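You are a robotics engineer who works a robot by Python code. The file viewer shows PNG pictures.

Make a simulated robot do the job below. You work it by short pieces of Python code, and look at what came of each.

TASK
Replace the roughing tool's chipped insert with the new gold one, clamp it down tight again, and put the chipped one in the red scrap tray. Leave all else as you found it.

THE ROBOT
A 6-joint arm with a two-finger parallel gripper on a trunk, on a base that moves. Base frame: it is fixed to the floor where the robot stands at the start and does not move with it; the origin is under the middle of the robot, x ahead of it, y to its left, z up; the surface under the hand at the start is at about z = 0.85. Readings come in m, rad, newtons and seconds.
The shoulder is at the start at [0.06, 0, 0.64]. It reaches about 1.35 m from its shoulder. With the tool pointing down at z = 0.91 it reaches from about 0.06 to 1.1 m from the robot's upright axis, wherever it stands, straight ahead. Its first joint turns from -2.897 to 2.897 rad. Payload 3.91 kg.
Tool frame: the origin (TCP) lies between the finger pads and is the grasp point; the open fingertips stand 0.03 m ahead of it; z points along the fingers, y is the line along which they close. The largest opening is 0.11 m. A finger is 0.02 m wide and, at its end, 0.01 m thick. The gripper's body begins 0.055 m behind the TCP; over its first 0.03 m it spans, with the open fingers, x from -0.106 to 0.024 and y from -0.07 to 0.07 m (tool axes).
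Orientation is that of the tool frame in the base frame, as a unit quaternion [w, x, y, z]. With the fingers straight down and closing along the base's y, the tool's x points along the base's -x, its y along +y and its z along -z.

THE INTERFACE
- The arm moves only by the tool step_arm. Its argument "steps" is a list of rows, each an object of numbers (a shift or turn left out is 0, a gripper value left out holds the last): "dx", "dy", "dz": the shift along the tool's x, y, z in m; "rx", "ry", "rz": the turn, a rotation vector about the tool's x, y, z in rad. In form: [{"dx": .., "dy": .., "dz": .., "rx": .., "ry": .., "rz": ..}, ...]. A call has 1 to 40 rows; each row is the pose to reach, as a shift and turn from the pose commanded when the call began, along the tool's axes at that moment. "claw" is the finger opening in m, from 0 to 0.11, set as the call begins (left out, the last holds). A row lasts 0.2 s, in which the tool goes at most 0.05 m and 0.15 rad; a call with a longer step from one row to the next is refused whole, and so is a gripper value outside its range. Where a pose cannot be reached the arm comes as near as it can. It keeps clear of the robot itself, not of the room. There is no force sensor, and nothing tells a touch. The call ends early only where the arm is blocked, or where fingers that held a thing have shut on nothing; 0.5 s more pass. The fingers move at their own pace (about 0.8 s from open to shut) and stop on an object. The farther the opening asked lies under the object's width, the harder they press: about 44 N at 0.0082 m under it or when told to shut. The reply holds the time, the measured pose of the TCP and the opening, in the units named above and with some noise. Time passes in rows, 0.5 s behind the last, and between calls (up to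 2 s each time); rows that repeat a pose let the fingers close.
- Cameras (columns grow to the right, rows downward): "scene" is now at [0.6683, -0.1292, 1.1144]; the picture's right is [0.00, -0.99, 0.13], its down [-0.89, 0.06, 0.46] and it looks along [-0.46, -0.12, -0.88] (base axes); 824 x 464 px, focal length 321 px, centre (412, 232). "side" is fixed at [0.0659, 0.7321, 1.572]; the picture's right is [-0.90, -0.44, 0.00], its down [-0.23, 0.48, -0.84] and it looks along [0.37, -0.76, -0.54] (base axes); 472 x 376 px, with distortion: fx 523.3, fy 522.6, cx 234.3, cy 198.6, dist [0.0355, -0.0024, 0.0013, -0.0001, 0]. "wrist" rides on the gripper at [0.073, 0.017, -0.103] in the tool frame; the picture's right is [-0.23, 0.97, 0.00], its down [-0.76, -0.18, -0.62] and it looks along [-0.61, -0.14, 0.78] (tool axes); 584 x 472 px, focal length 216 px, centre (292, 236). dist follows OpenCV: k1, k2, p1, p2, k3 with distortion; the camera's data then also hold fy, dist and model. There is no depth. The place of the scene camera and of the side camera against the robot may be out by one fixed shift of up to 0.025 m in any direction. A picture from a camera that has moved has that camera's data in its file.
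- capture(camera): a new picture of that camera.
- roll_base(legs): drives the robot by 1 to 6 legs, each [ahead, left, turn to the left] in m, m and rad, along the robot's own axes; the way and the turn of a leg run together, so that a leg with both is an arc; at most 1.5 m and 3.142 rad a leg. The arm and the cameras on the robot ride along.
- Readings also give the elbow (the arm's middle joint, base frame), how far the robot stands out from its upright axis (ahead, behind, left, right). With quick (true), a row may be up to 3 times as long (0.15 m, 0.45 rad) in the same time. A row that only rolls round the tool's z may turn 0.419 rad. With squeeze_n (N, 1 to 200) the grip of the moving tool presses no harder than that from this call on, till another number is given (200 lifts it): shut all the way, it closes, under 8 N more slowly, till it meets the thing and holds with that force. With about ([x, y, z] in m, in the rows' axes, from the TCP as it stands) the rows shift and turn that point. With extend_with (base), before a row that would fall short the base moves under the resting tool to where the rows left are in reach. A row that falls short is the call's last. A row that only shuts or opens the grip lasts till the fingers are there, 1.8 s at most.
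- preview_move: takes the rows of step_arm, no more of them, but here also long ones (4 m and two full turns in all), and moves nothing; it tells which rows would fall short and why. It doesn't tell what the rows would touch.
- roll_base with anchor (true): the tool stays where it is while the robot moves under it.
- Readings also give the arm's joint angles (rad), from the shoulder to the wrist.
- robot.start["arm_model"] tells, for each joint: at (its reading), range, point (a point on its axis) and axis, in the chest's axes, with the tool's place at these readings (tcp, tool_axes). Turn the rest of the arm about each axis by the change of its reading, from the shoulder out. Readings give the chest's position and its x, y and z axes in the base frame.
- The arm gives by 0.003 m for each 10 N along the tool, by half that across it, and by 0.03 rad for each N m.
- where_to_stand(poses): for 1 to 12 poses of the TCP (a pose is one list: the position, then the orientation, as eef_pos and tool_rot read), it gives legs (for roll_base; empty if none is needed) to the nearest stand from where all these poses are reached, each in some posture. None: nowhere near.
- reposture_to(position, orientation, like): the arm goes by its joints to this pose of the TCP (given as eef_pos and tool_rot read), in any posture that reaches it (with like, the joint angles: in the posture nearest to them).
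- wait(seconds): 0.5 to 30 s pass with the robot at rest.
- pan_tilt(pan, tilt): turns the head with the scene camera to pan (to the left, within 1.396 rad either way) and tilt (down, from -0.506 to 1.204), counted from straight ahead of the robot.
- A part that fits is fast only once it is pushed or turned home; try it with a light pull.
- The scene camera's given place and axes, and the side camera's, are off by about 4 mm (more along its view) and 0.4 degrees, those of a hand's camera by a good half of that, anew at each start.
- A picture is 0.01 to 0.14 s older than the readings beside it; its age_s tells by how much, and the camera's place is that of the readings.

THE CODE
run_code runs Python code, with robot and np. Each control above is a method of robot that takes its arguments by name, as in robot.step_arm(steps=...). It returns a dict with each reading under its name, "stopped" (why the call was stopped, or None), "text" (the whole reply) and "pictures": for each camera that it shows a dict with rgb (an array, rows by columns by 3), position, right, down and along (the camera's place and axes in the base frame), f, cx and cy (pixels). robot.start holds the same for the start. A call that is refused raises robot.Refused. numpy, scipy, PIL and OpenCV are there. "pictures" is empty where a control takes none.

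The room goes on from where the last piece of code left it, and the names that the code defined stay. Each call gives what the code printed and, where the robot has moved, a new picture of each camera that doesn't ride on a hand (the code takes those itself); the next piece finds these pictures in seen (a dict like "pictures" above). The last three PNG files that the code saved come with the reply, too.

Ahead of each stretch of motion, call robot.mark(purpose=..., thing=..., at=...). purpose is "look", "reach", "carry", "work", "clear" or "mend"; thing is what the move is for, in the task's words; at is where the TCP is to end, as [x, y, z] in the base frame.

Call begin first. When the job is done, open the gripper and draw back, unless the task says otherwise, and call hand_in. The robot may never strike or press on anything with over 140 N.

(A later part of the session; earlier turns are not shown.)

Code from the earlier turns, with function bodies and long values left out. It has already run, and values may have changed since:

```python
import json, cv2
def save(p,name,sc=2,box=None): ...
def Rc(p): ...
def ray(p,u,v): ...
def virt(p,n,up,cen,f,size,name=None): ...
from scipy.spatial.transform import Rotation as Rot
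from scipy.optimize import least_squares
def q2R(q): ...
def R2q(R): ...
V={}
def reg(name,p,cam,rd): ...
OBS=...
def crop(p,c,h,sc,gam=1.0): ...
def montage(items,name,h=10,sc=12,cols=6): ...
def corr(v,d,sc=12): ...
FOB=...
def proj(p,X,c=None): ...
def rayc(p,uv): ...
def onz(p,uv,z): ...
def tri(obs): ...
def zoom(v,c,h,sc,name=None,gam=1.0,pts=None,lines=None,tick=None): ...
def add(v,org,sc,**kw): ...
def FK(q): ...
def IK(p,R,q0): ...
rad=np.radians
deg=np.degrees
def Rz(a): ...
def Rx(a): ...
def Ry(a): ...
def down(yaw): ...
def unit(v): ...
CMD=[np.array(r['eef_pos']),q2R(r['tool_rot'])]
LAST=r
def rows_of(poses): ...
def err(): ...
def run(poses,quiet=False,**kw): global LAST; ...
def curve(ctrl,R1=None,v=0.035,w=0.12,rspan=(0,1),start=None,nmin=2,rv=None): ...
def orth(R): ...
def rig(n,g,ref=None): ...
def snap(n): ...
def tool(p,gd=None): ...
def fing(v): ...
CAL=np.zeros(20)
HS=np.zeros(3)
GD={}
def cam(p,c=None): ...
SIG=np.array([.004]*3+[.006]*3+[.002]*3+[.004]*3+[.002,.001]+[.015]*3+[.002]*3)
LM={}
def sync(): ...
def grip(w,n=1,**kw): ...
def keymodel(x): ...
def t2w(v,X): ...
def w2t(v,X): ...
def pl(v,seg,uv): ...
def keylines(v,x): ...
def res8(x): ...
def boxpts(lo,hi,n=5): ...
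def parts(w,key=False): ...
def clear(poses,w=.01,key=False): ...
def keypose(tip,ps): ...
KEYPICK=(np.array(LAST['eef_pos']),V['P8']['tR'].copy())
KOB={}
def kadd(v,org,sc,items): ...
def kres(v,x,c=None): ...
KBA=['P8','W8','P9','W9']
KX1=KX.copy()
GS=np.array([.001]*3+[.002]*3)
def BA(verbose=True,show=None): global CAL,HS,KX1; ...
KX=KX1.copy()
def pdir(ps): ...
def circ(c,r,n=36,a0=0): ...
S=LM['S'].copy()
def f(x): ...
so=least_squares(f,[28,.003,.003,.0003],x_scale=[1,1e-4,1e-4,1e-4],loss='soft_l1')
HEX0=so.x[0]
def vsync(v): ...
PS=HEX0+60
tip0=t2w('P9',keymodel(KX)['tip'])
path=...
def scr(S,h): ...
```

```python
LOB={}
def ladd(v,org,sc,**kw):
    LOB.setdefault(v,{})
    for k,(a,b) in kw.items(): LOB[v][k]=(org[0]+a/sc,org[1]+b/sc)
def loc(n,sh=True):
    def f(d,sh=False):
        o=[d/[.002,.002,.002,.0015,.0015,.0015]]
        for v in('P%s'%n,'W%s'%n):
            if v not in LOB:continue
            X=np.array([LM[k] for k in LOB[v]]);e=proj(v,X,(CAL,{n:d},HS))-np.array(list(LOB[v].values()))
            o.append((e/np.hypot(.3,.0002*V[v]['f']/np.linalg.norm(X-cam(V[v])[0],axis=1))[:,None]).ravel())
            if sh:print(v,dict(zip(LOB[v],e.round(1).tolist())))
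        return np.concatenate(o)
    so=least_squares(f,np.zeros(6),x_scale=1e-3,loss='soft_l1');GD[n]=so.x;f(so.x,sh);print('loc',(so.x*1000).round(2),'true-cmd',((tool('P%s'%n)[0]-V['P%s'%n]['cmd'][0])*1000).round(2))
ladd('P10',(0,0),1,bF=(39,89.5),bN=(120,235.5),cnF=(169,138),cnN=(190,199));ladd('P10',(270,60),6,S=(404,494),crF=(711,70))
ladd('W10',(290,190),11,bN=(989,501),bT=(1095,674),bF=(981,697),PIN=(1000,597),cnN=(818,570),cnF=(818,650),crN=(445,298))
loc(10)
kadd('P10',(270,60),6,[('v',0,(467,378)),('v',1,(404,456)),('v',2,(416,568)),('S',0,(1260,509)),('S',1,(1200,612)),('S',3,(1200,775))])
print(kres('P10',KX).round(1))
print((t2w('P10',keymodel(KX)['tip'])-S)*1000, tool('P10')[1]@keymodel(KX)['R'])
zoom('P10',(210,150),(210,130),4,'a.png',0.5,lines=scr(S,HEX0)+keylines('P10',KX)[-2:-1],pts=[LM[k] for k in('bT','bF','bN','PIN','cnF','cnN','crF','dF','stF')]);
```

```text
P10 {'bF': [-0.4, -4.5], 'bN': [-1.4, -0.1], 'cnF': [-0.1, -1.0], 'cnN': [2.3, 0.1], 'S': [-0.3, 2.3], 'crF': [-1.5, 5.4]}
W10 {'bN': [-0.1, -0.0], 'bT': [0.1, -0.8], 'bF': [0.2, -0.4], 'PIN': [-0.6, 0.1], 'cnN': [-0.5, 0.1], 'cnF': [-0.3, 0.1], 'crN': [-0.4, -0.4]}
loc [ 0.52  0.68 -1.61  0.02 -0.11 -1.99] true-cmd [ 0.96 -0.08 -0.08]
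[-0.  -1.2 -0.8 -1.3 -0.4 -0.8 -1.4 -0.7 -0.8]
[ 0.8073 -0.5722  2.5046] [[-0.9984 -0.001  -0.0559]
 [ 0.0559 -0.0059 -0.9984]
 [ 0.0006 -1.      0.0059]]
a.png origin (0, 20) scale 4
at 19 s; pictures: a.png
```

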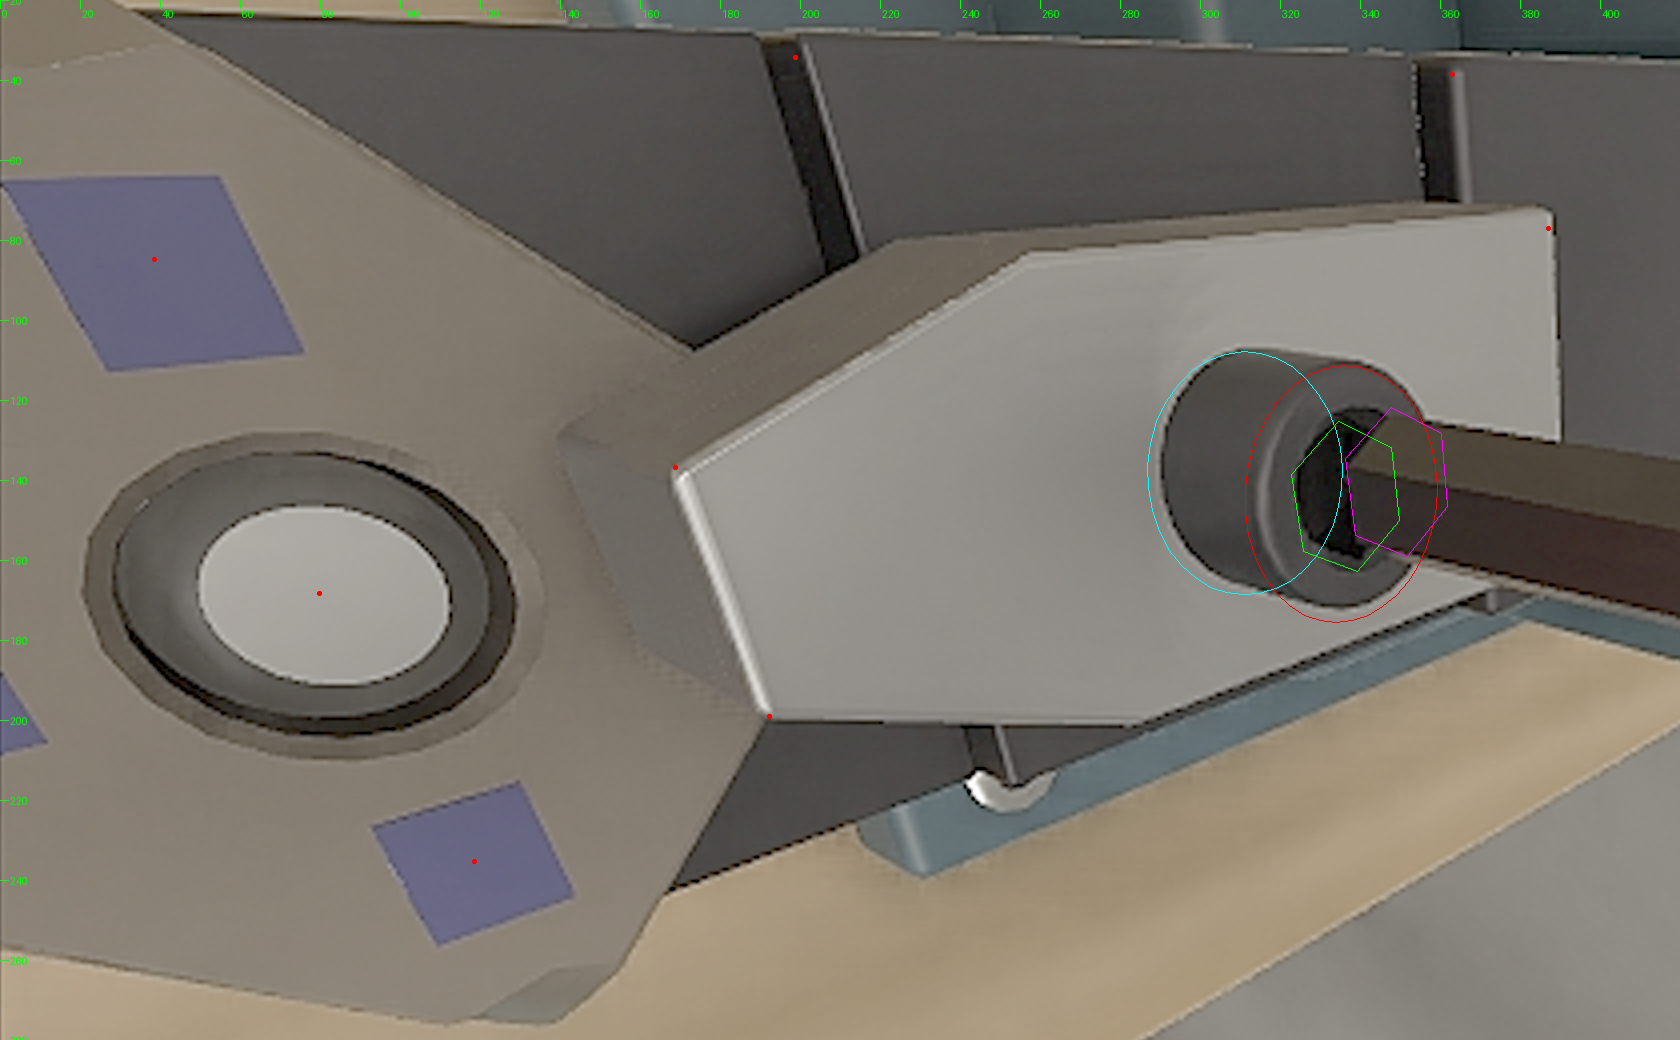

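```python
OBS['P10']=dict(LOB['P10']);OBS['W10']=dict(LOB['W10'])
add('P10',(0,20),4,bF=(167,273),bN=(483,862),PIN=(322,595),cnF=(674,473),cnN=(760,719),cmF=(1027,254),cmN=(1137,727),dF=(800,32),stF=(1453,53),crF=(1552,209))
KBA+=['P10']
BA(show=('S','P','b','c','d','s','h'))
S=LM['S'].copy();S0=S.copy();KX=KX1.copy()
print((t2w('P10',keymodel(KX)['tip'])-S)*1000)
```

```text
P0 {} rms 0.22
P5 {'dF': (0.3, -0.7)} rms 0.25
P4 {'Y': (-0.8, -0.1)} rms 0.22
W0 {} rms 0.3
P7 {} rms 0.34
W7 {'r1NL': (0.1, -1.0), 'r2NR': (1.7, -0.4)} rms 0.39
P8 {} rms 0.77
W8 {'r2FL': (-0.3, 1.2)} rms 0.41
P9 {} rms 0.53
W9 {'S': (-0.9, 0.4)} rms 0.35
P10 {} rms 0.55
W10 {} rms 0.2
P5 fing [[0.9, -0.3], [0.3, 0.5], [-1.6, -0.7], [-0.4, -0.8]]
P0 fing [[1.7, -0.6], [2.1, -0.1]]
W0 fing [[-1.0, -1.6], [-0.1, 1.7], [-0.6, -0.7], [-0.0, 2.8]]
P7 fing [[2.0, 2.1], [-1.2, 1.0], [-0.0, -1.2]]
W7 fing [[-1.8, 0.9], [0.1, 0.1]]
P9 fing [[1.2, 1.3], [-19.9, -0.0]]
P8 key [ 0.1  0.4 -0.3 -0.   0.2  0.3 -0.4 -0.2 -0.4  0.2  0.  -0.1  0.1  0.2  0.4 -1.2]
W8 key [ 0.1  1.   0.4 -0.5 -0.4]
P9 key [ 0.4 -0.4 -0.1  0.2  0.  -0.2 -0.1  0.2  0.5]
W9 key [ 0.4  0.2 -0.4 -0.3 -0.7]
P10 key [ 0.3  0.  -0.4  0.   0.   0.5 -0.5  0.1 -0.3]
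CAL [-2.3 -3.7 -0.  -2.   8.8 -7.   0.4 -0.9 -0.6  0.5 -0.8  0.1 -0.  -0.4 12.6 -6.3 -8.3  0.4  0.  -0. ] [ 0.0018 -0.0005 -0.0034]
sd [0.3 0.2 0.7 1.4 1.5 0.5 0.5 0.4 0.8 1.7 1.6 1.5 0.2 0.7 0.1 0.1 0.2 0.2 0.3 0.3] [-0.0501  0.0001  0.0232 -0.0033 -0.0024  0.0005  0.0328] 124.111544445465 12
g 0 [-0.9  0.6 -0.2  2.  -0.1  1.3]
g 10 [ 0.7  0.4 -0.1 -0.   0.4 -1.6]
g 7 [ 0.   0.4  1.  -0.6  0.9 -0.1]
g 8 [-1.3 -0.   0.5 -0.1  0.4 -1.1]
g 9 [ 1.4 -1.7 -1.4 -0.9 -0.9  0.9]
PIN [ 0.4584 -0.1224  0.9219] [0.7 0.6 0.8]
S [ 0.4564 -0.1501  0.9373] [0.7 0.6 0.8]
bF [ 0.4677 -0.1233  0.9225] [0.6 0.6 0.8]
bN [ 0.4491 -0.1221  0.9226] [0.7 0.6 0.8]
bT [ 0.4591 -0.1132  0.9227] [0.7 0.6 0.8]
cmF [ 0.4658 -0.1425  0.9321] [0.7 0.7 1.1]
cmN [ 0.448  -0.1418  0.9318] [0.7 0.6 0.9]
cnF [ 0.4617 -0.13    0.9317] [0.7 0.6 0.8]
cnN [ 0.4538 -0.1294  0.9317] [0.7 0.6 0.8]
crF [ 0.464  -0.1702  0.932 ] [0.7 0.6 0.9]
crN [ 0.446  -0.1692  0.9326] [0.7 0.7 0.9]
dF [ 0.4726 -0.1435  0.9191] [0.6 0.6 0.9]
hF [ 0.4741 -0.1236  0.8918] [0.7 0.6 0.9]
hT [ 0.4596 -0.1073  0.8916] [0.7 0.6 0.9]
shF [ 0.4754 -0.1238  0.9093] [0.7 0.6 0.9]
stF [ 0.4704 -0.1749  0.922 ] [0.7 0.6 0.9]
[ 0.276  -0.5953  2.445 ]
at 19 s; pictures: none, as the robot has not moved
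```

```python
del FOB['P9'][(-1,-1)]
vsync('P10')
run([keypose(S+[0,0,z],PS) for z in(.0012,0,-.0015,-.003)]);snap(11)
zoom('P11',(400,150),(130,70),6,'a.png',0.45,lines=keylines('P11',KX)[-2:-1]+keylines('P11',KX)[:1])
zoom('W11',(350,235),(45,30),11,'b.png',0.6);
```

```text
vsync [ 1.2 -0.4  1.4] [-6.  1. -4.]
t 19.9 n 4 pos [0.406, -0.1272, 0.9791] w 0.0044 err mm [-1.5  0.2  0.2] mrad [ 3. -2.  5.] q [-0.143, -0.382, 0.0, 2.265, -1.016, 1.573, 0.365] stopped None
a.png origin (270, 80) scale 6
b.png origin (305, 205) scale 11
at 20 s; pictures: scene, side, a.png, b.png
```

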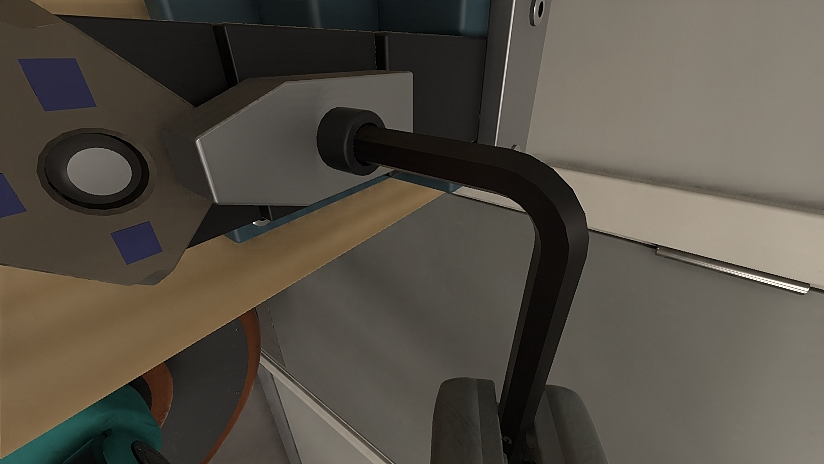

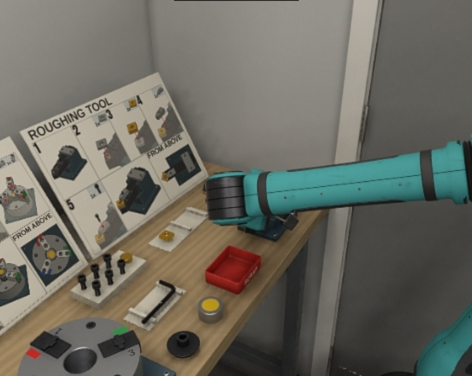

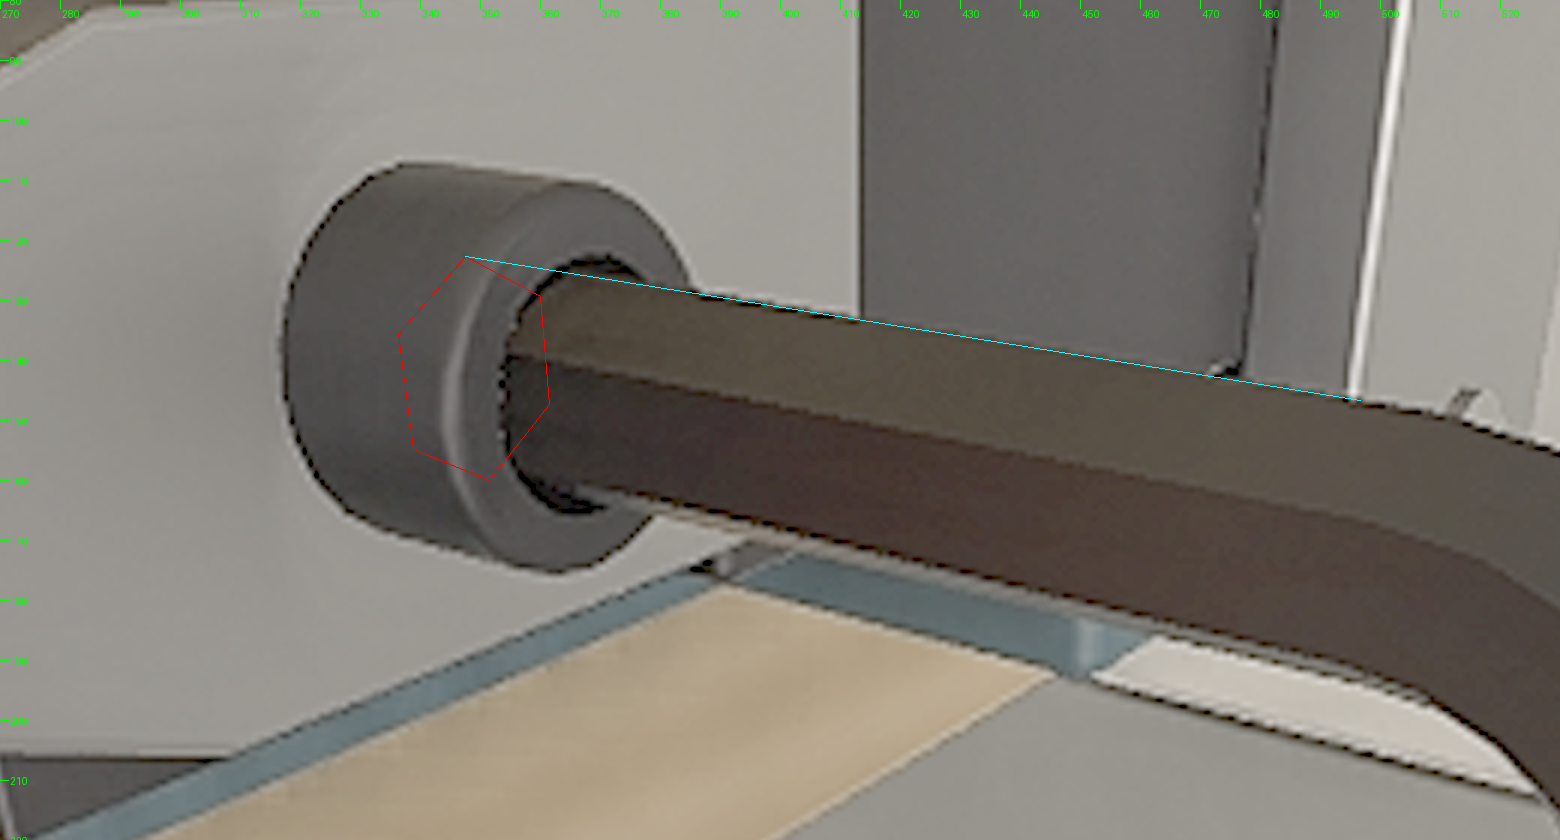

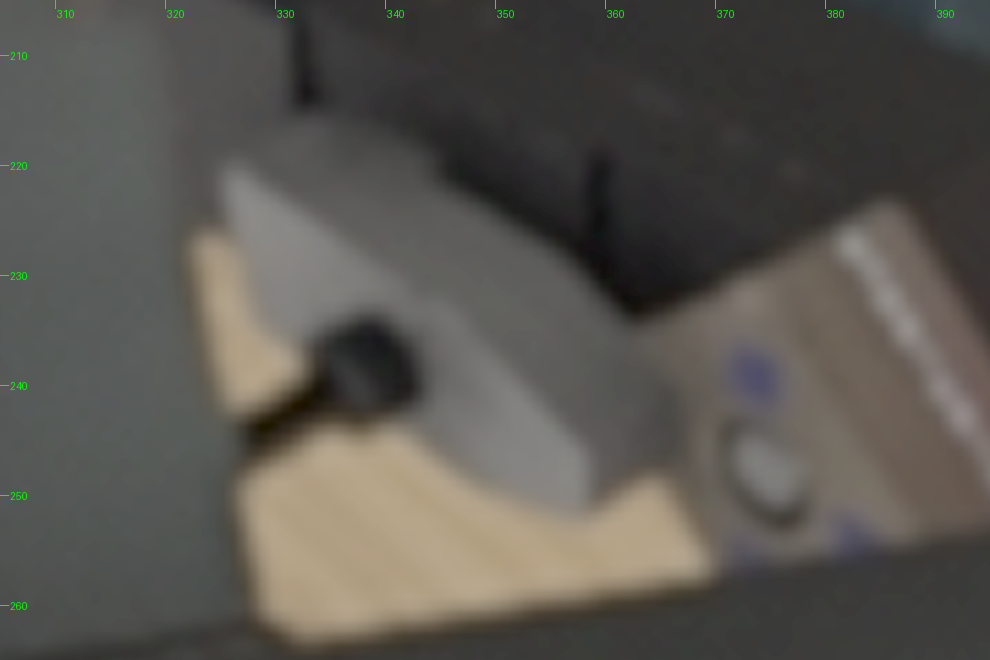

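```python
from scipy import ndimage as ndi
def plan_view(v,c,h,res,gam=1.):
    n=int(2*h/res);a=(np.arange(n)-(n-1)/2)*res
    X=np.stack([c[0]-a[:,None]+0*a,c[1]-a[None,:]+0*a[:,None],np.full((n,n),c[2])],-1);uv=proj(v,X).astype('f4')-.5
    im=cv2.remap(np.asarray(V[v]['rgb']).astype('f4'),uv[...,0],uv[...,1],cv2.INTER_CUBIC).clip(0,255)
    return 255*(im/255)**gam,X
def blue(v):
    im,X=plan_view(v,LM['bF']/2+LM['bN']/2,.02,.0001);b=(im[...,2]-im[...,1])/(im.sum(-1)+20)
    lab,n=ndi.label(ndi.gaussian_filter(b,1)>.04)
    for i in range(1,n+1):
        m=lab==i;c=X[m].mean(0);A=m.sum()*.01
        for k in('bT','bF','bN'):
            if np.linalg.norm(c-LM[k])<.006 and 14<A<32 and im[ndi.binary_dilation(m,iterations=3)].sum(-1).min()>0:LOB.setdefault(v,{})[k]=tuple(proj(v,c))
def keystate(n):
    blue('P%s'%n);blue('W%s'%n);loc(n);tp,tR=tool('P%s'%n);m=keymodel(KX);l=tR@m['R'][:,0]
    d=(tp+tR@m['tip']-S)*1000;print('tip-S',d.round(2),'along l',(d@l).round(2),'tangential',(d@np.cross([0,0,1],l)).round(2),'psi',deg(np.arctan2(-l[0],l[1])).round(1))
keystate(11)
robot.mark(purpose='work',thing='loosen the clamp screw with the hex key',at=keypose(S-[0,0,.0035],140)[0].tolist())
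run([keypose(S+[0,0,-.0037],PS+a) for a in(1,4,8,12,16,20)]);snap(12);keystate(12)
zoom('P12',(450,230),(190,150),4,'a.png',0.45,lines=keylines('P12',KX)[-2:-1]+keylines('P12',KX)[:1]+keylines('P12',KX)[5:6]);
```

```text
P11 {'bF': [-0.0, -0.6], 'bN': [0.1, 0.5]}
W11 {'bN': [0.0, -0.2]}
loc [ 1.52 -0.57 -0.3  -0.01  0.02 -0.05] true-cmd [ 0.02 -0.38 -0.12]
tip-S [ 0.14  0.18 -3.27] along l -0.13 tangential -0.19 psi 87.4
t 21.6 n 6 pos [0.4004, -0.1461, 0.9787] w 0.0044 err mm [-2.3 -0.6  0.5] mrad [ 5. -4.  7.] q [-0.084, -0.517, 0.0, 2.347, -1.096, 1.255, 0.129] stopped None
loc [0. 0. 0. 0. 0. 0.] true-cmd [-2.28 -0.61  0.48]
tip-S [-2.13 -0.03 -3.09] along l 2.06 tangential -0.6 psi 107.3
a.png origin (260, 80) scale 4
at 22 s; pictures: scene, side, a.png
```

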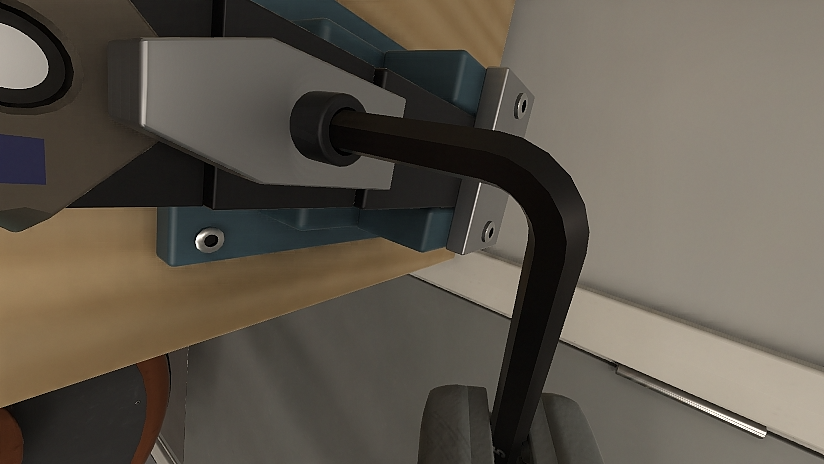

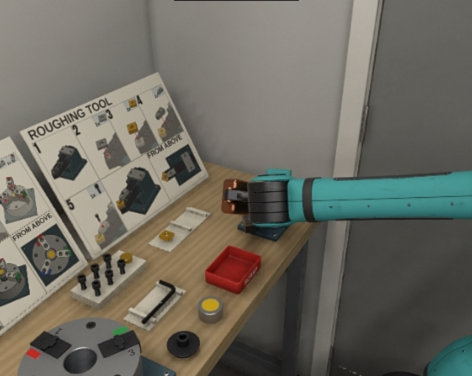

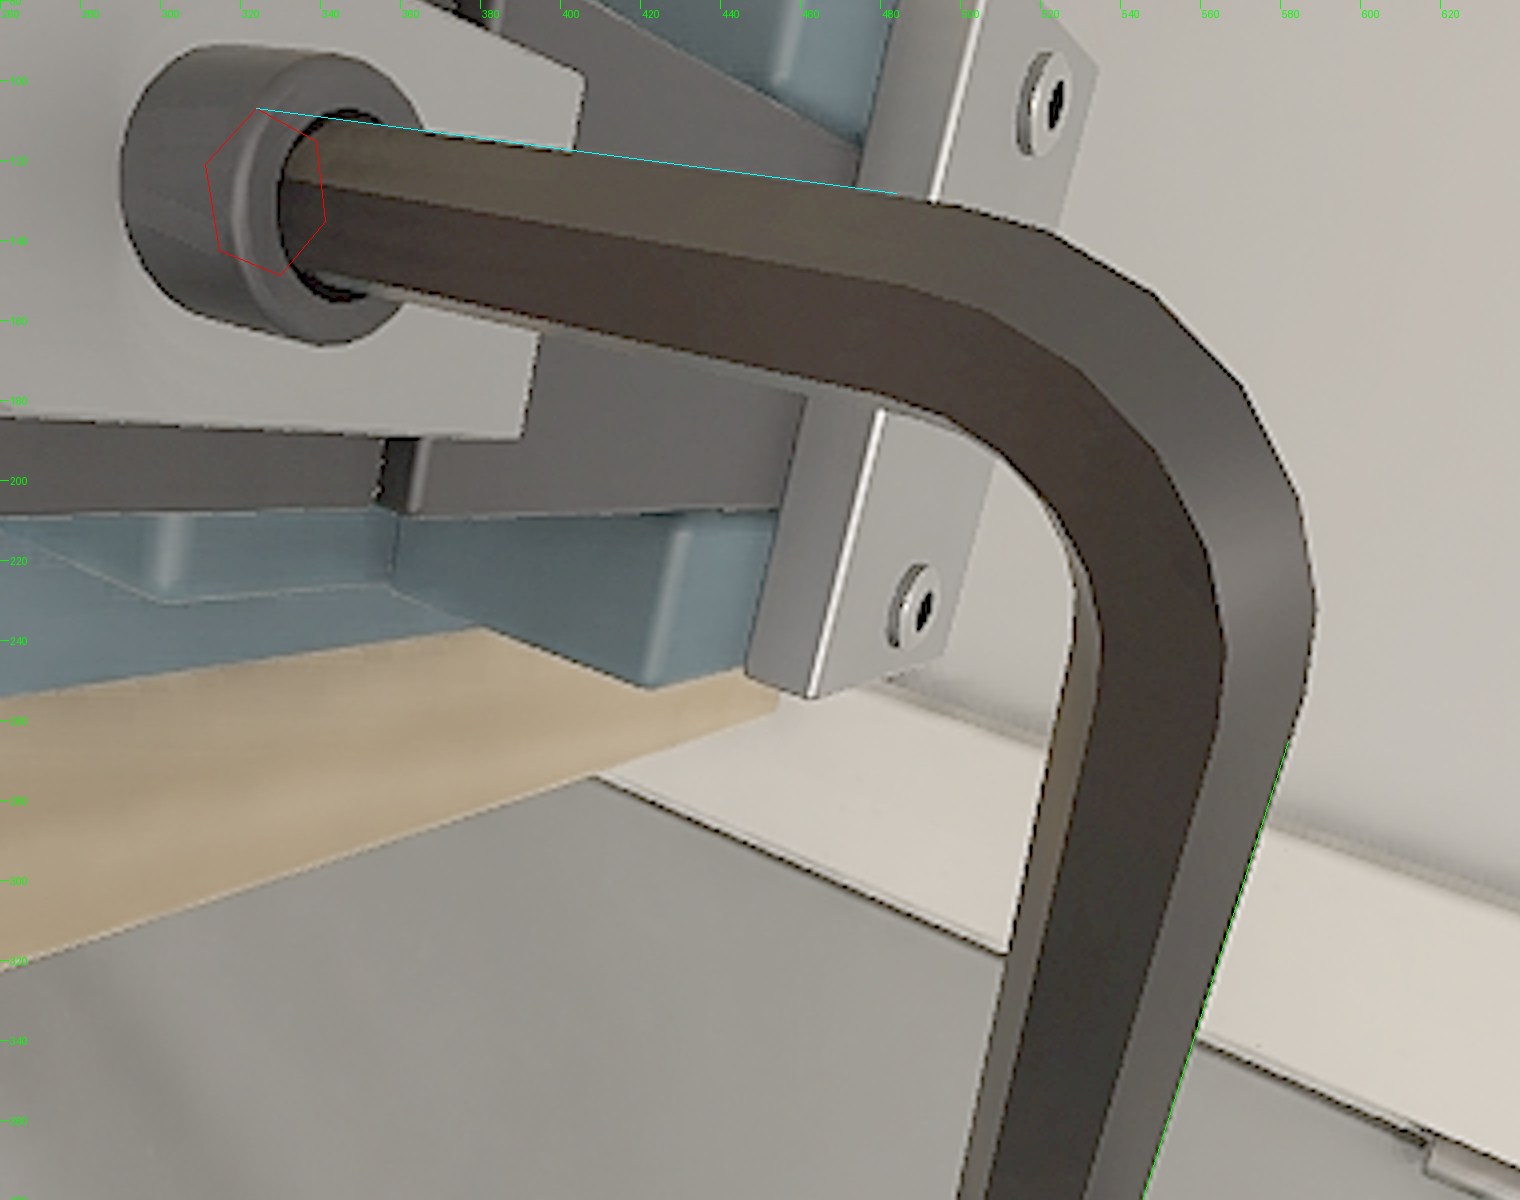

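```python
angs=[110,115,120,125,130,134,138,141,144,146.5,149,151.5,154,157,160,164,168,172]
path=[keypose(S+[0,0,-.0035],a) for a in angs]
print(clear(path,.005));pv=robot.preview_move(steps=rows_of(path));print(pv['text'])
q=np.array(LAST['joint angles'])
for a,(p,R) in zip(angs,path):
    q=IK(p,R,q);print(a,q.round(2))
```

```text
{('f', 'fix'): 0.019, ('f', 'tool'): 0.015}
every row is in reach
110 [-0.07 -0.53  0.    2.36 -1.1   1.21  0.1 ]
115 [-0.04 -0.56  0.    2.37 -1.11  1.11  0.02]
120 [ 0.01 -0.59 -0.    2.38 -1.1   1.   -0.06]
125 [ 0.06 -0.61 -0.    2.4  -1.07  0.89 -0.15]
130 [ 0.12 -0.63 -0.    2.4  -1.03  0.77 -0.26]
134 [ 0.18 -0.64 -0.    2.41 -0.97  0.67 -0.38]
138 [ 0.24 -0.65 -0.    2.41 -0.88  0.57 -0.52]
141 [ 0.29 -0.66  0.    2.42 -0.78  0.5  -0.65]
144 [ 0.34 -0.66  0.    2.42 -0.65  0.43 -0.82]
146.5 [ 0.38 -0.66  0.    2.42 -0.5   0.39 -1.  ]
149 [ 0.42 -0.66  0.    2.42 -0.32  0.35 -1.2 ]
151.5 [ 0.46 -0.66 -0.    2.42 -0.12  0.33 -1.44]
154 [ 0.5  -0.65  0.    2.41  0.1   0.33 -1.69]
157 [ 0.54 -0.64  0.    2.41  0.35  0.35 -1.97]
160 [ 0.58 -0.63 -0.    2.41  0.56  0.38 -2.21]
164 [ 0.63 -0.62  0.    2.4   0.76  0.45 -2.46]
168 [ 0.68 -0.6   0.    2.39  0.89  0.53 -2.64]
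172 [ 0.72 -0.58  0.    2.38  0.98  0.61 -2.78]
at 22 s; pictures: scene, side
```

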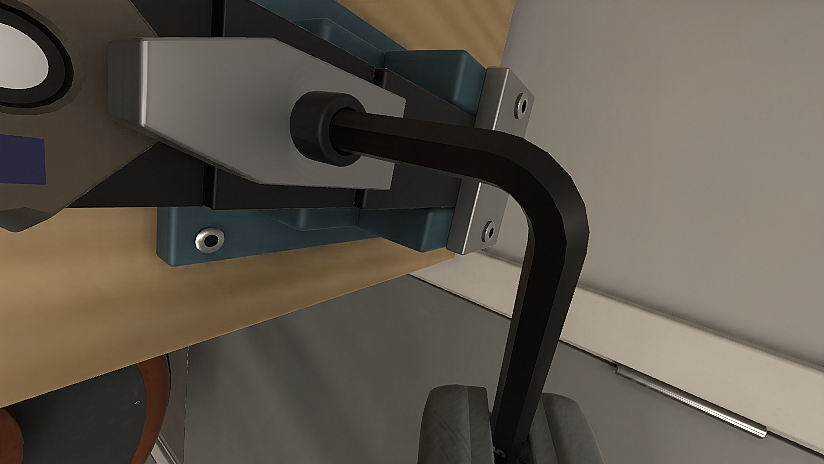

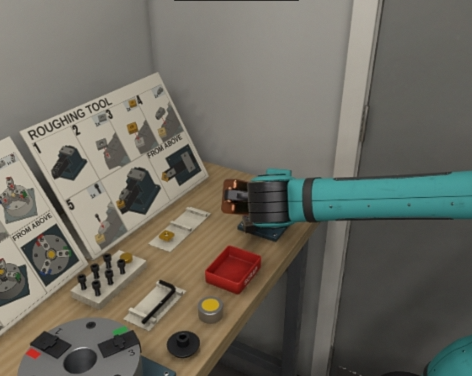

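```python
robot.mark(purpose='work',thing='loosen the clamp screw with the hex key',at=path[-1][0].tolist())
run(path);snap(13);keystate(13)
zoom('P13',(412,232),(412,232),1.5,'a.png',0.5,lines=keylines('P13',KX)[-2:-1]+keylines('P13',KX)[:1]+keylines('P13',KX)[5:6]);
robot.mark(purpose='carry',thing='hex key back to its rails',at=KEYPICK[0].tolist())
run([keypose(S+[0,0,z],172) for z in(-.001,.003,.012)]);snap(14);keystate(14)
zoom('P14',(412,232),(412,232),1.5,'b.png',0.5,lines=keylines('P14',KX)[-2:-1]+keylines('P14',KX)[:1]+keylines('P14',KX)[5:6]);
zoom('P14',proj('P14',S).round(),(60,45),8,'c.png',0.45,lines=scr(S,172)[2:]);
```

```text
t 25.6 n 18 pos [0.4265, -0.1959, 0.9797] w 0.0044 err mm [-3.   0.9  1.3] mrad [-1. -3.  1.] q [0.735, -0.583, 0.0, 2.382, 0.99, 0.621, -2.786] stopped None
loc [0. 0. 0. 0. 0. 0.] true-cmd [-2.96  0.93  1.28]
tip-S [-3.07  0.97 -2.25] along l -0.54 tangential -3.17 psi 172.1
a.png origin (0, 0) scale 1.5
t 27.3 n 3 pos [0.4265, -0.1966, 0.9938] w 0.0043 err mm [-3.   0.2 -0.1] mrad [ 5. -3.  3.] q [0.737, -0.585, 0.0, 2.356, 0.96, 0.642, -2.747] stopped None
loc [0. 0. 0. 0. 0. 0.] true-cmd [-2.96  0.23 -0.12]
tip-S [-3.07  0.48 12.08] along l -0.11 tangential -3.11 psi 172.2
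b.png origin (0, 0) scale 1.5
c.png origin (np.float64(190.0), np.float64(-35.0)) scale 8
at 27 s; pictures: scene, side, a.png, b.png, c.png
```

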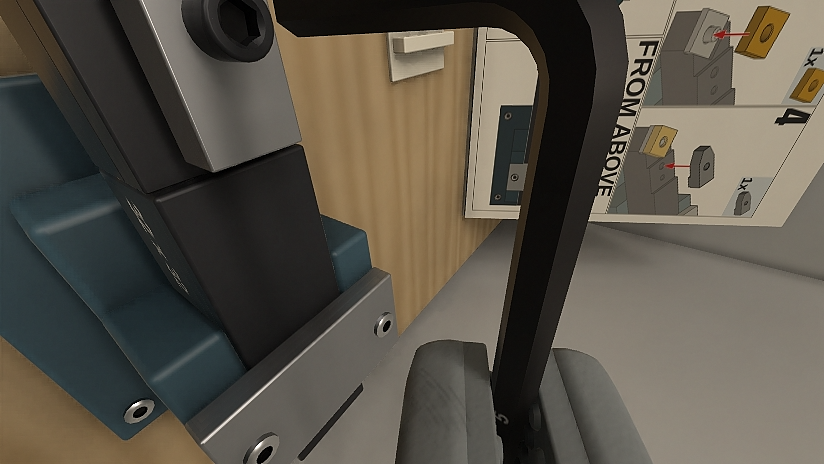

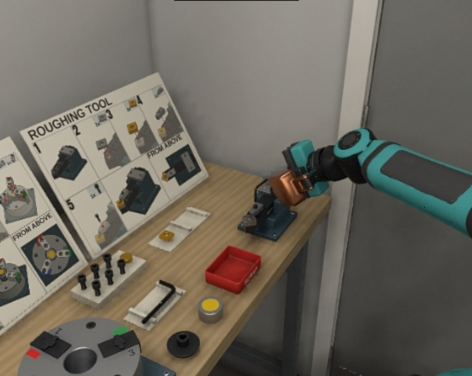

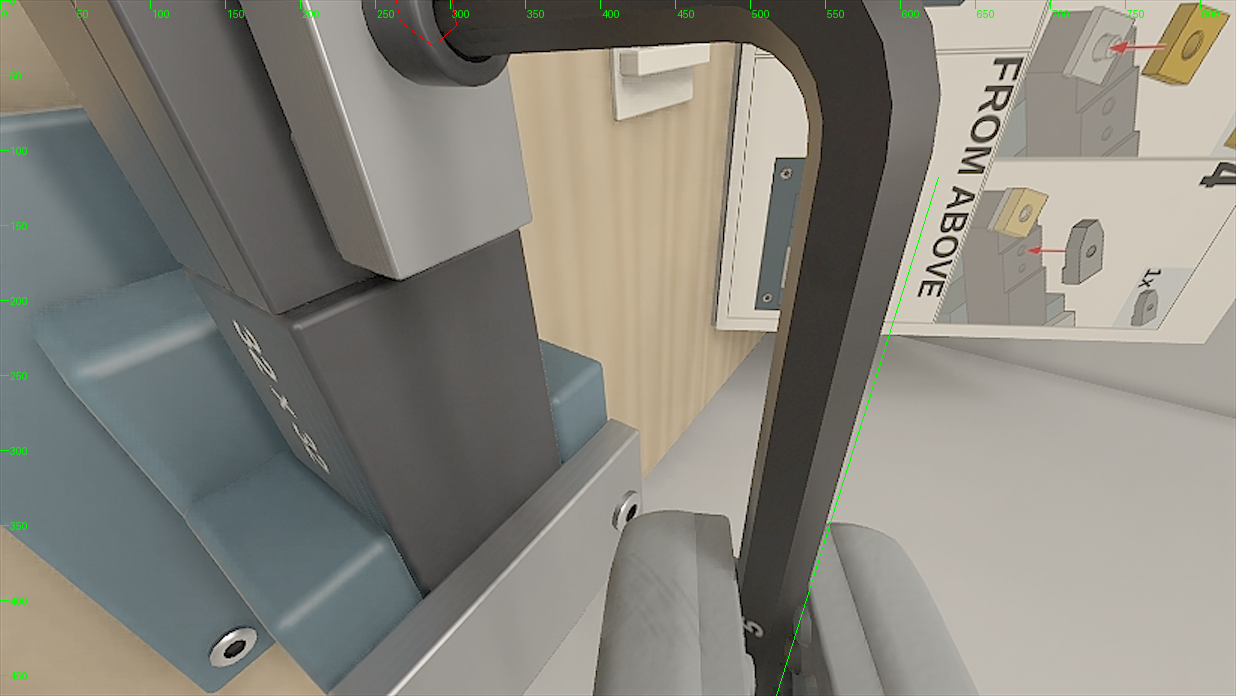

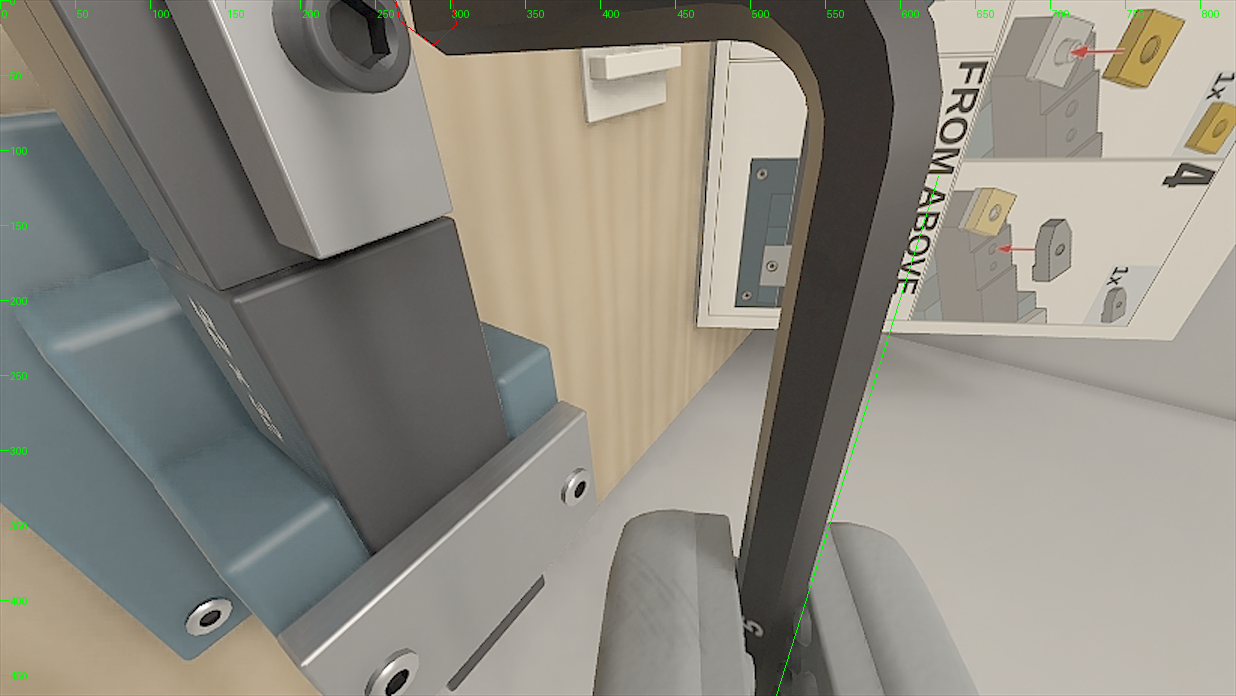

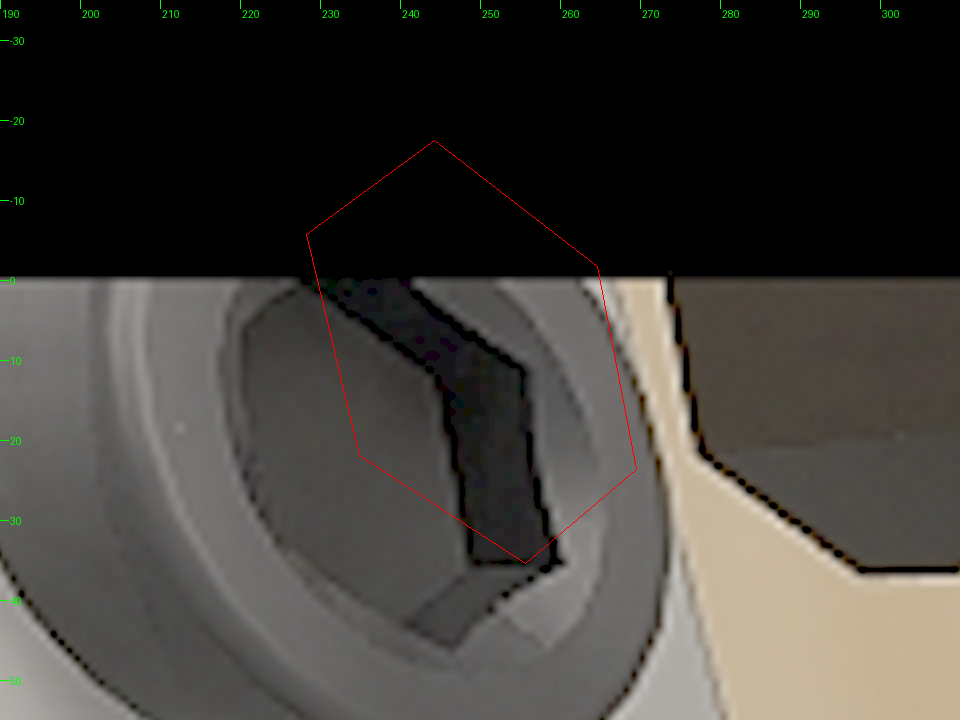

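```python
from scipy.interpolate import BSpline
def curveR(ctrl,Rf,v=.035,w=.13,start=None):
    p0=(start or CMD)[0];C=np.array([p0]+[np.array(c,float) for c in ctrl]);t=np.linspace(0,1,301)
    k=min(2,len(C)-1);B=BSpline(np.r_[[0]*k,np.linspace(0,1,len(C)-k+1),[1]*k],C,k);P=B(t);Rs=Rot.from_matrix(np.array([Rf(a) for a in t]))
    cost=np.r_[0,np.cumsum(np.maximum(np.linalg.norm(np.diff(P,axis=0),axis=1)/v,(Rs[1:]*Rs[:-1].inv()).magnitude()/w)+1e-9)]
    n=int(np.ceil(cost[-1]))+1;wt=np.ones(n);wt[0]=wt[-1]=.5
    return [(B(a),Rf(a)) for a in np.interp(np.cumsum(wt)/wt.sum()*cost[-1],cost,t)]
def sm(t,a,b):x=np.clip((t-a)/(b-a),0,1);return x*x*(3-2*x)
def yt(Ra,ya,Rb,yb,ys,ts):
    # yaw and lean interpolated apart; ya,yb: nominal yaws (deg)
    A=down(ya).T@Ra;B=down(yb).T@Rb;rv=Rot.from_matrix(A.T@B).as_rotvec()
    return lambda t:down(ya+(yb-ya)*sm(t,*ys))@A@Rot.from_rotvec(rv*sm(t,*ts)).as_matrix()
def joints(path):
    q=np.array(LAST['joint angles']);Q=[]
    for p,R in path:q=IK(p,R,q);Q.append(q)
    Q=np.array(Q);print('q min',Q.min(0).round(2),'max',Q.max(0).round(2),'step',np.abs(np.diff(Q,axis=0)).max(0).round(2),'end',Q[-1].round(2))
KP=tool('P8');print(KP[0])
pa=KP[0]+[0,0,.006]
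path=curveR([CMD[0]+[0,0,.045],pa+[-.02,0,.13],pa+[0,0,.04],pa],yt(CMD[1],82,KP[1],-94,(.05,.85),(.0,.7)))
print(len(path),clear(path[:-3],.005,True));joints(path);print(robot.preview_move(steps=rows_of(path))['text'])
```

```text
[ 0.6072 -0.1351  0.8891]
29 {('key', 'tool'): 0.028}
q min [ 0.2  -0.58 -0.    1.79 -0.36  0.62 -2.61] max [ 0.7  -0.1   0.    2.31  0.84  1.47  1.37] step [0.1  0.04 0.   0.05 0.33 0.1  0.39] end [ 0.25 -0.1   0.    2.01  0.04  1.02  1.37]
every row is in reach
at 27 s; pictures: scene, side
```

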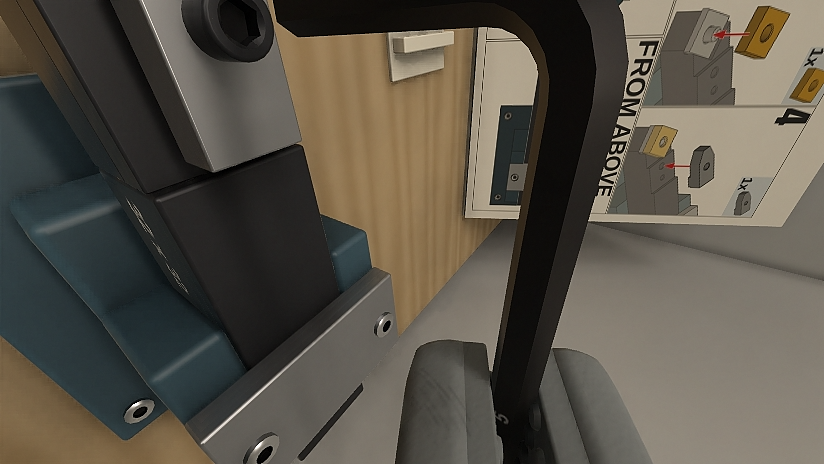

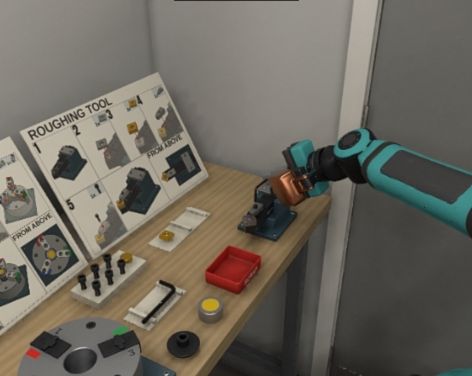

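```python
run(path);snap(15)
def match(v,ref,k,h=9,sr=25,uvref=None):
    # find landmark k in view v with a patch of view ref, warped by the level plane through it
    X=LM[k];c=proj(v,X);uvref=np.array(uvref if uvref is not None else (OBS.get(ref,{}).get(k) or LOB[ref][k]));off=uvref-proj(ref,X)
    a=np.arange(-h,h+1.);uu,vv=np.meshgrid(a+c[0],a+c[1]);o,R=cam(V[v]);p=V[v]
    d=np.stack([(uu-p['cx'])/p['f'],(vv-p['cy'])/p['f'],np.ones_like(uu)],-1)@R;W=o+d*((X[2]-o[2])/d[...,2])[...,None]
    uv=(proj(ref,W)+off-.5).astype('f4');T=cv2.remap(np.asarray(V[ref]['rgb']).astype('f4'),uv[...,0],uv[...,1],cv2.INTER_LINEAR,borderMode=cv2.BORDER_REPLICATE)
    I=cv2.getRectSubPix(np.asarray(p['rgb']).astype('f4'),(2*(h+sr)+1,)*2,tuple(map(float,c-.5)))
    M=cv2.matchTemplate(I,T,cv2.TM_CCOEFF_NORMED);j,i=np.unravel_index(M[1:-1,1:-1].argmax(),M[1:-1,1:-1].shape);i+=1;j+=1
    sub=lambda a,b,c:.5*(a-c)/(a-2*b+c-1e-9)
    return c+[i-sr+sub(*M[j,i-1:i+2]),j-sr+sub(*M[j-1:j+2,i])],M[j,i]
def auto(v,ref,ks,h=9,sr=25,th=.8):
    for k in ks:
        c=proj(v,LM[k])
        if not(5<c[0]<2*V[v]['cx']-5 and 5<c[1]<2*V[v]['cy']-5):continue
        uv,sc=match(v,ref,k,h,sr)
        if sc>th:LOB.setdefault(v,{})[k]=tuple(uv)
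        else:print('weak',v,k,round(float(sc),2))
auto('P15','P8',['FR','r2FR','r2FL'],12,35);auto('W15','W8',['r1NL','r1NR','r1FL','r1FR'],6,8);loc(15)
zoom('P15',(540,232),(240,232),2,'a.png',0.6,lines=keylines('P15',KX)[-2:-1]+keylines('P15',KX)[:1]+keylines('P15',KX)[5:6],pts=[LM[k] for k in('FR','r2FR','r2FL','r1FR')]);
```

```text
t 34.4 n 29 pos [0.6058, -0.134, 0.8964] w 0.0043 err mm [-1.4  1.1  1.3] mrad [ 5. -2.  7.] q [0.257, -0.105, 0.0, 2.011, 0.052, 1.021, 1.36] stopped None
P15 {'FR': [0.5, 1.7], 'r2FR': [0.1, -0.5], 'r2FL': [-0.2, 0.7]}
W15 {'r1NL': [0.5, 0.5], 'r1NR': [0.7, -0.1], 'r1FL': [-0.1, 0.2], 'r1FR': [-0.2, 0.1]}
loc [-0.33  0.3  -0.12  0.16  0.11  0.  ] true-cmd [-1.78  1.42  1.18]
a.png origin (300, 0) scale 2
at 34 s; pictures: scene, side, a.png
```

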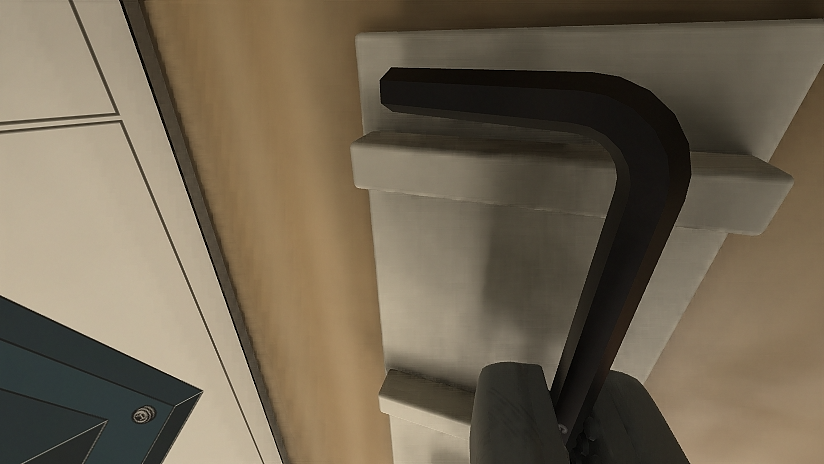

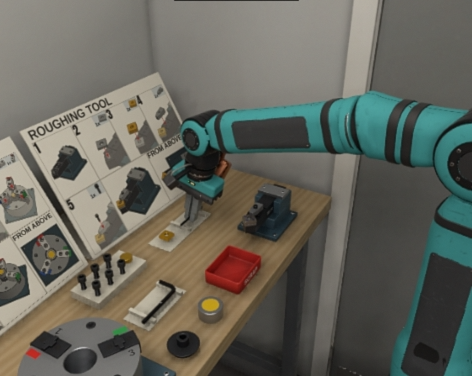

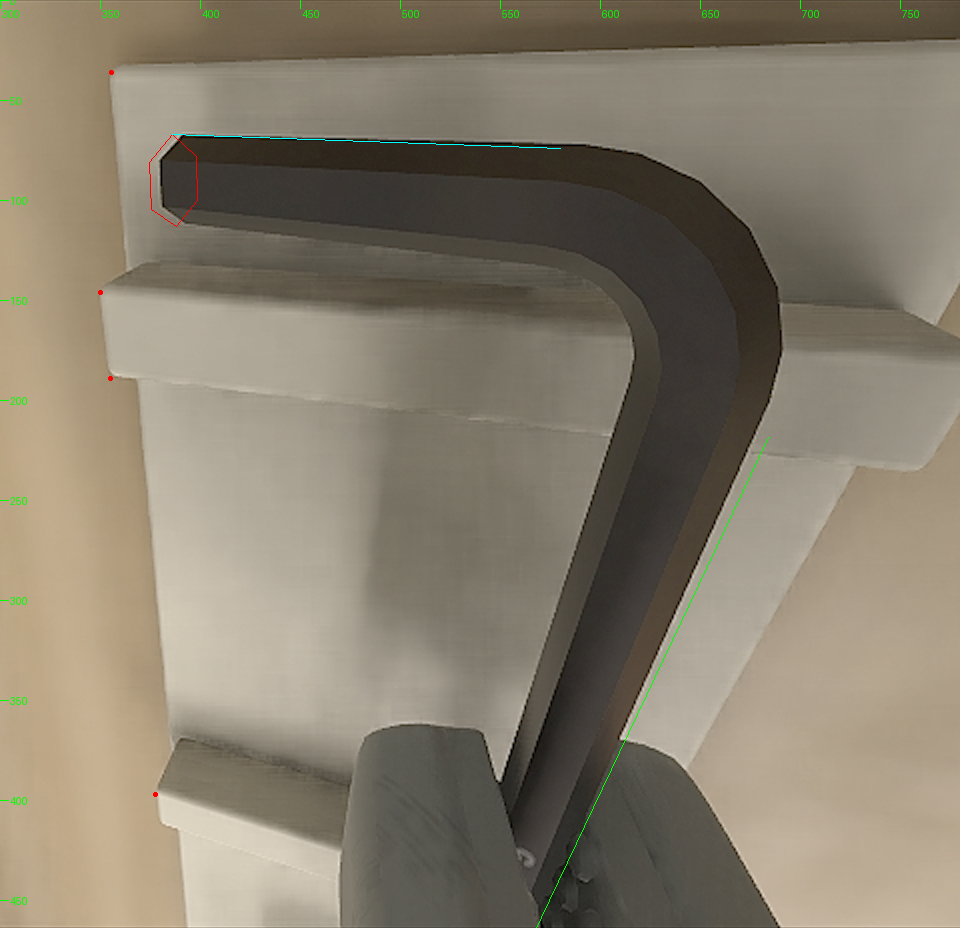

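```python
vsync('P15')
run([(KP[0]+[-.0005,0,z],KP[1]) for z in(.003,.0008)])
robot.mark(purpose='clear',thing='hex key',at=(KP[0]+[0,0,.03]).tolist())
grip(0.016);snap(16)
robot.mark(purpose='reach',thing='clamp screw',at=[S[0],S[1],.963])
pa=np.array([S[0],S[1],.977])
path=curveR([CMD[0]-.07*CMD[1][:,2],pa+[.05,0,.035],pa+[0,0,.02],pa],yt(CMD[1],-94,down(-184),-184,(.15,.9),(.15,.7)))
print(len(path),clear(path[3:],.02));joints(path)
run(path,claw=0.02);snap(17);blue('P17');blue('W17');loc(17)
zoom('P16',(540,232),(240,232),1.5,'a.png',0.6)
zoom('P17',(480,300),(260,164),3,'b.png',0.6,lines=scr(S,112),pts=[LM[k] for k in('bT','bF','bN','PIN','cnF','cnN','crF','crN','cmF','cmN','dF','stF')])
zoom('W17',(292,190),(100,70),6,'c.png',0.6,lines=scr(S,112)[:1],pts=[LM[k] for k in('bT','bF','bN','PIN','cnF','cnN','crF','crN','cmF','cmN','dF','stF')]);
```

```text
vsync [-1.8  1.4  1.2] [ 5. -2.  7.]
t 35.1 n 2 pos [0.6067, -0.1345, 0.8888] w 0.0043 err mm [-0.   0.6 -1.1] mrad [-3. -1. -2.] q [0.255, -0.101, 0.0, 2.019, 0.04, 1.009, 1.372] stopped None
t 35.6 n 1 pos [0.6065, -0.1348, 0.8886] w 0.0162 err mm [-0.2  0.3 -1.3] mrad [-3.  1. -2.] q [0.255, -0.099, 0.0, 2.019, 0.04, 1.009, 1.372] stopped None
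16 {('f', 'fix'): 0.015, ('f', 'tool'): 0.01}
q min [ 0.25 -0.29 -0.    1.92 -0.03  1.04  1.37] max [ 0.36 -0.11  0.    2.01  0.04  1.46  2.85] step [0.01 0.03 0.   0.03 0.03 0.07 0.13] end [ 0.36 -0.29  0.    2.01 -0.    1.42  2.85]
t 39.3 n 16 pos [0.4557, -0.1486, 0.9754] w 0.0198 err mm [-0.7  1.5 -1.6] mrad [-4.  4.  2.] q [0.36, -0.291, 0.0, 2.018, -0.003, 1.414, 2.848] stopped None
P17 {'bT': [0.1, 0.2], 'bN': [-0.2, -0.1]}
loc [ 1.81 -1.15  1.28  0.02 -0.05 -0.01] true-cmd [ 1.1   0.37 -0.32]
a.png origin (300, 0) scale 1.5
b.png origin (220, 136) scale 3
c.png origin (192, 120) scale 6
at 39 s; pictures: scene, side, a.png, b.png, c.png
```

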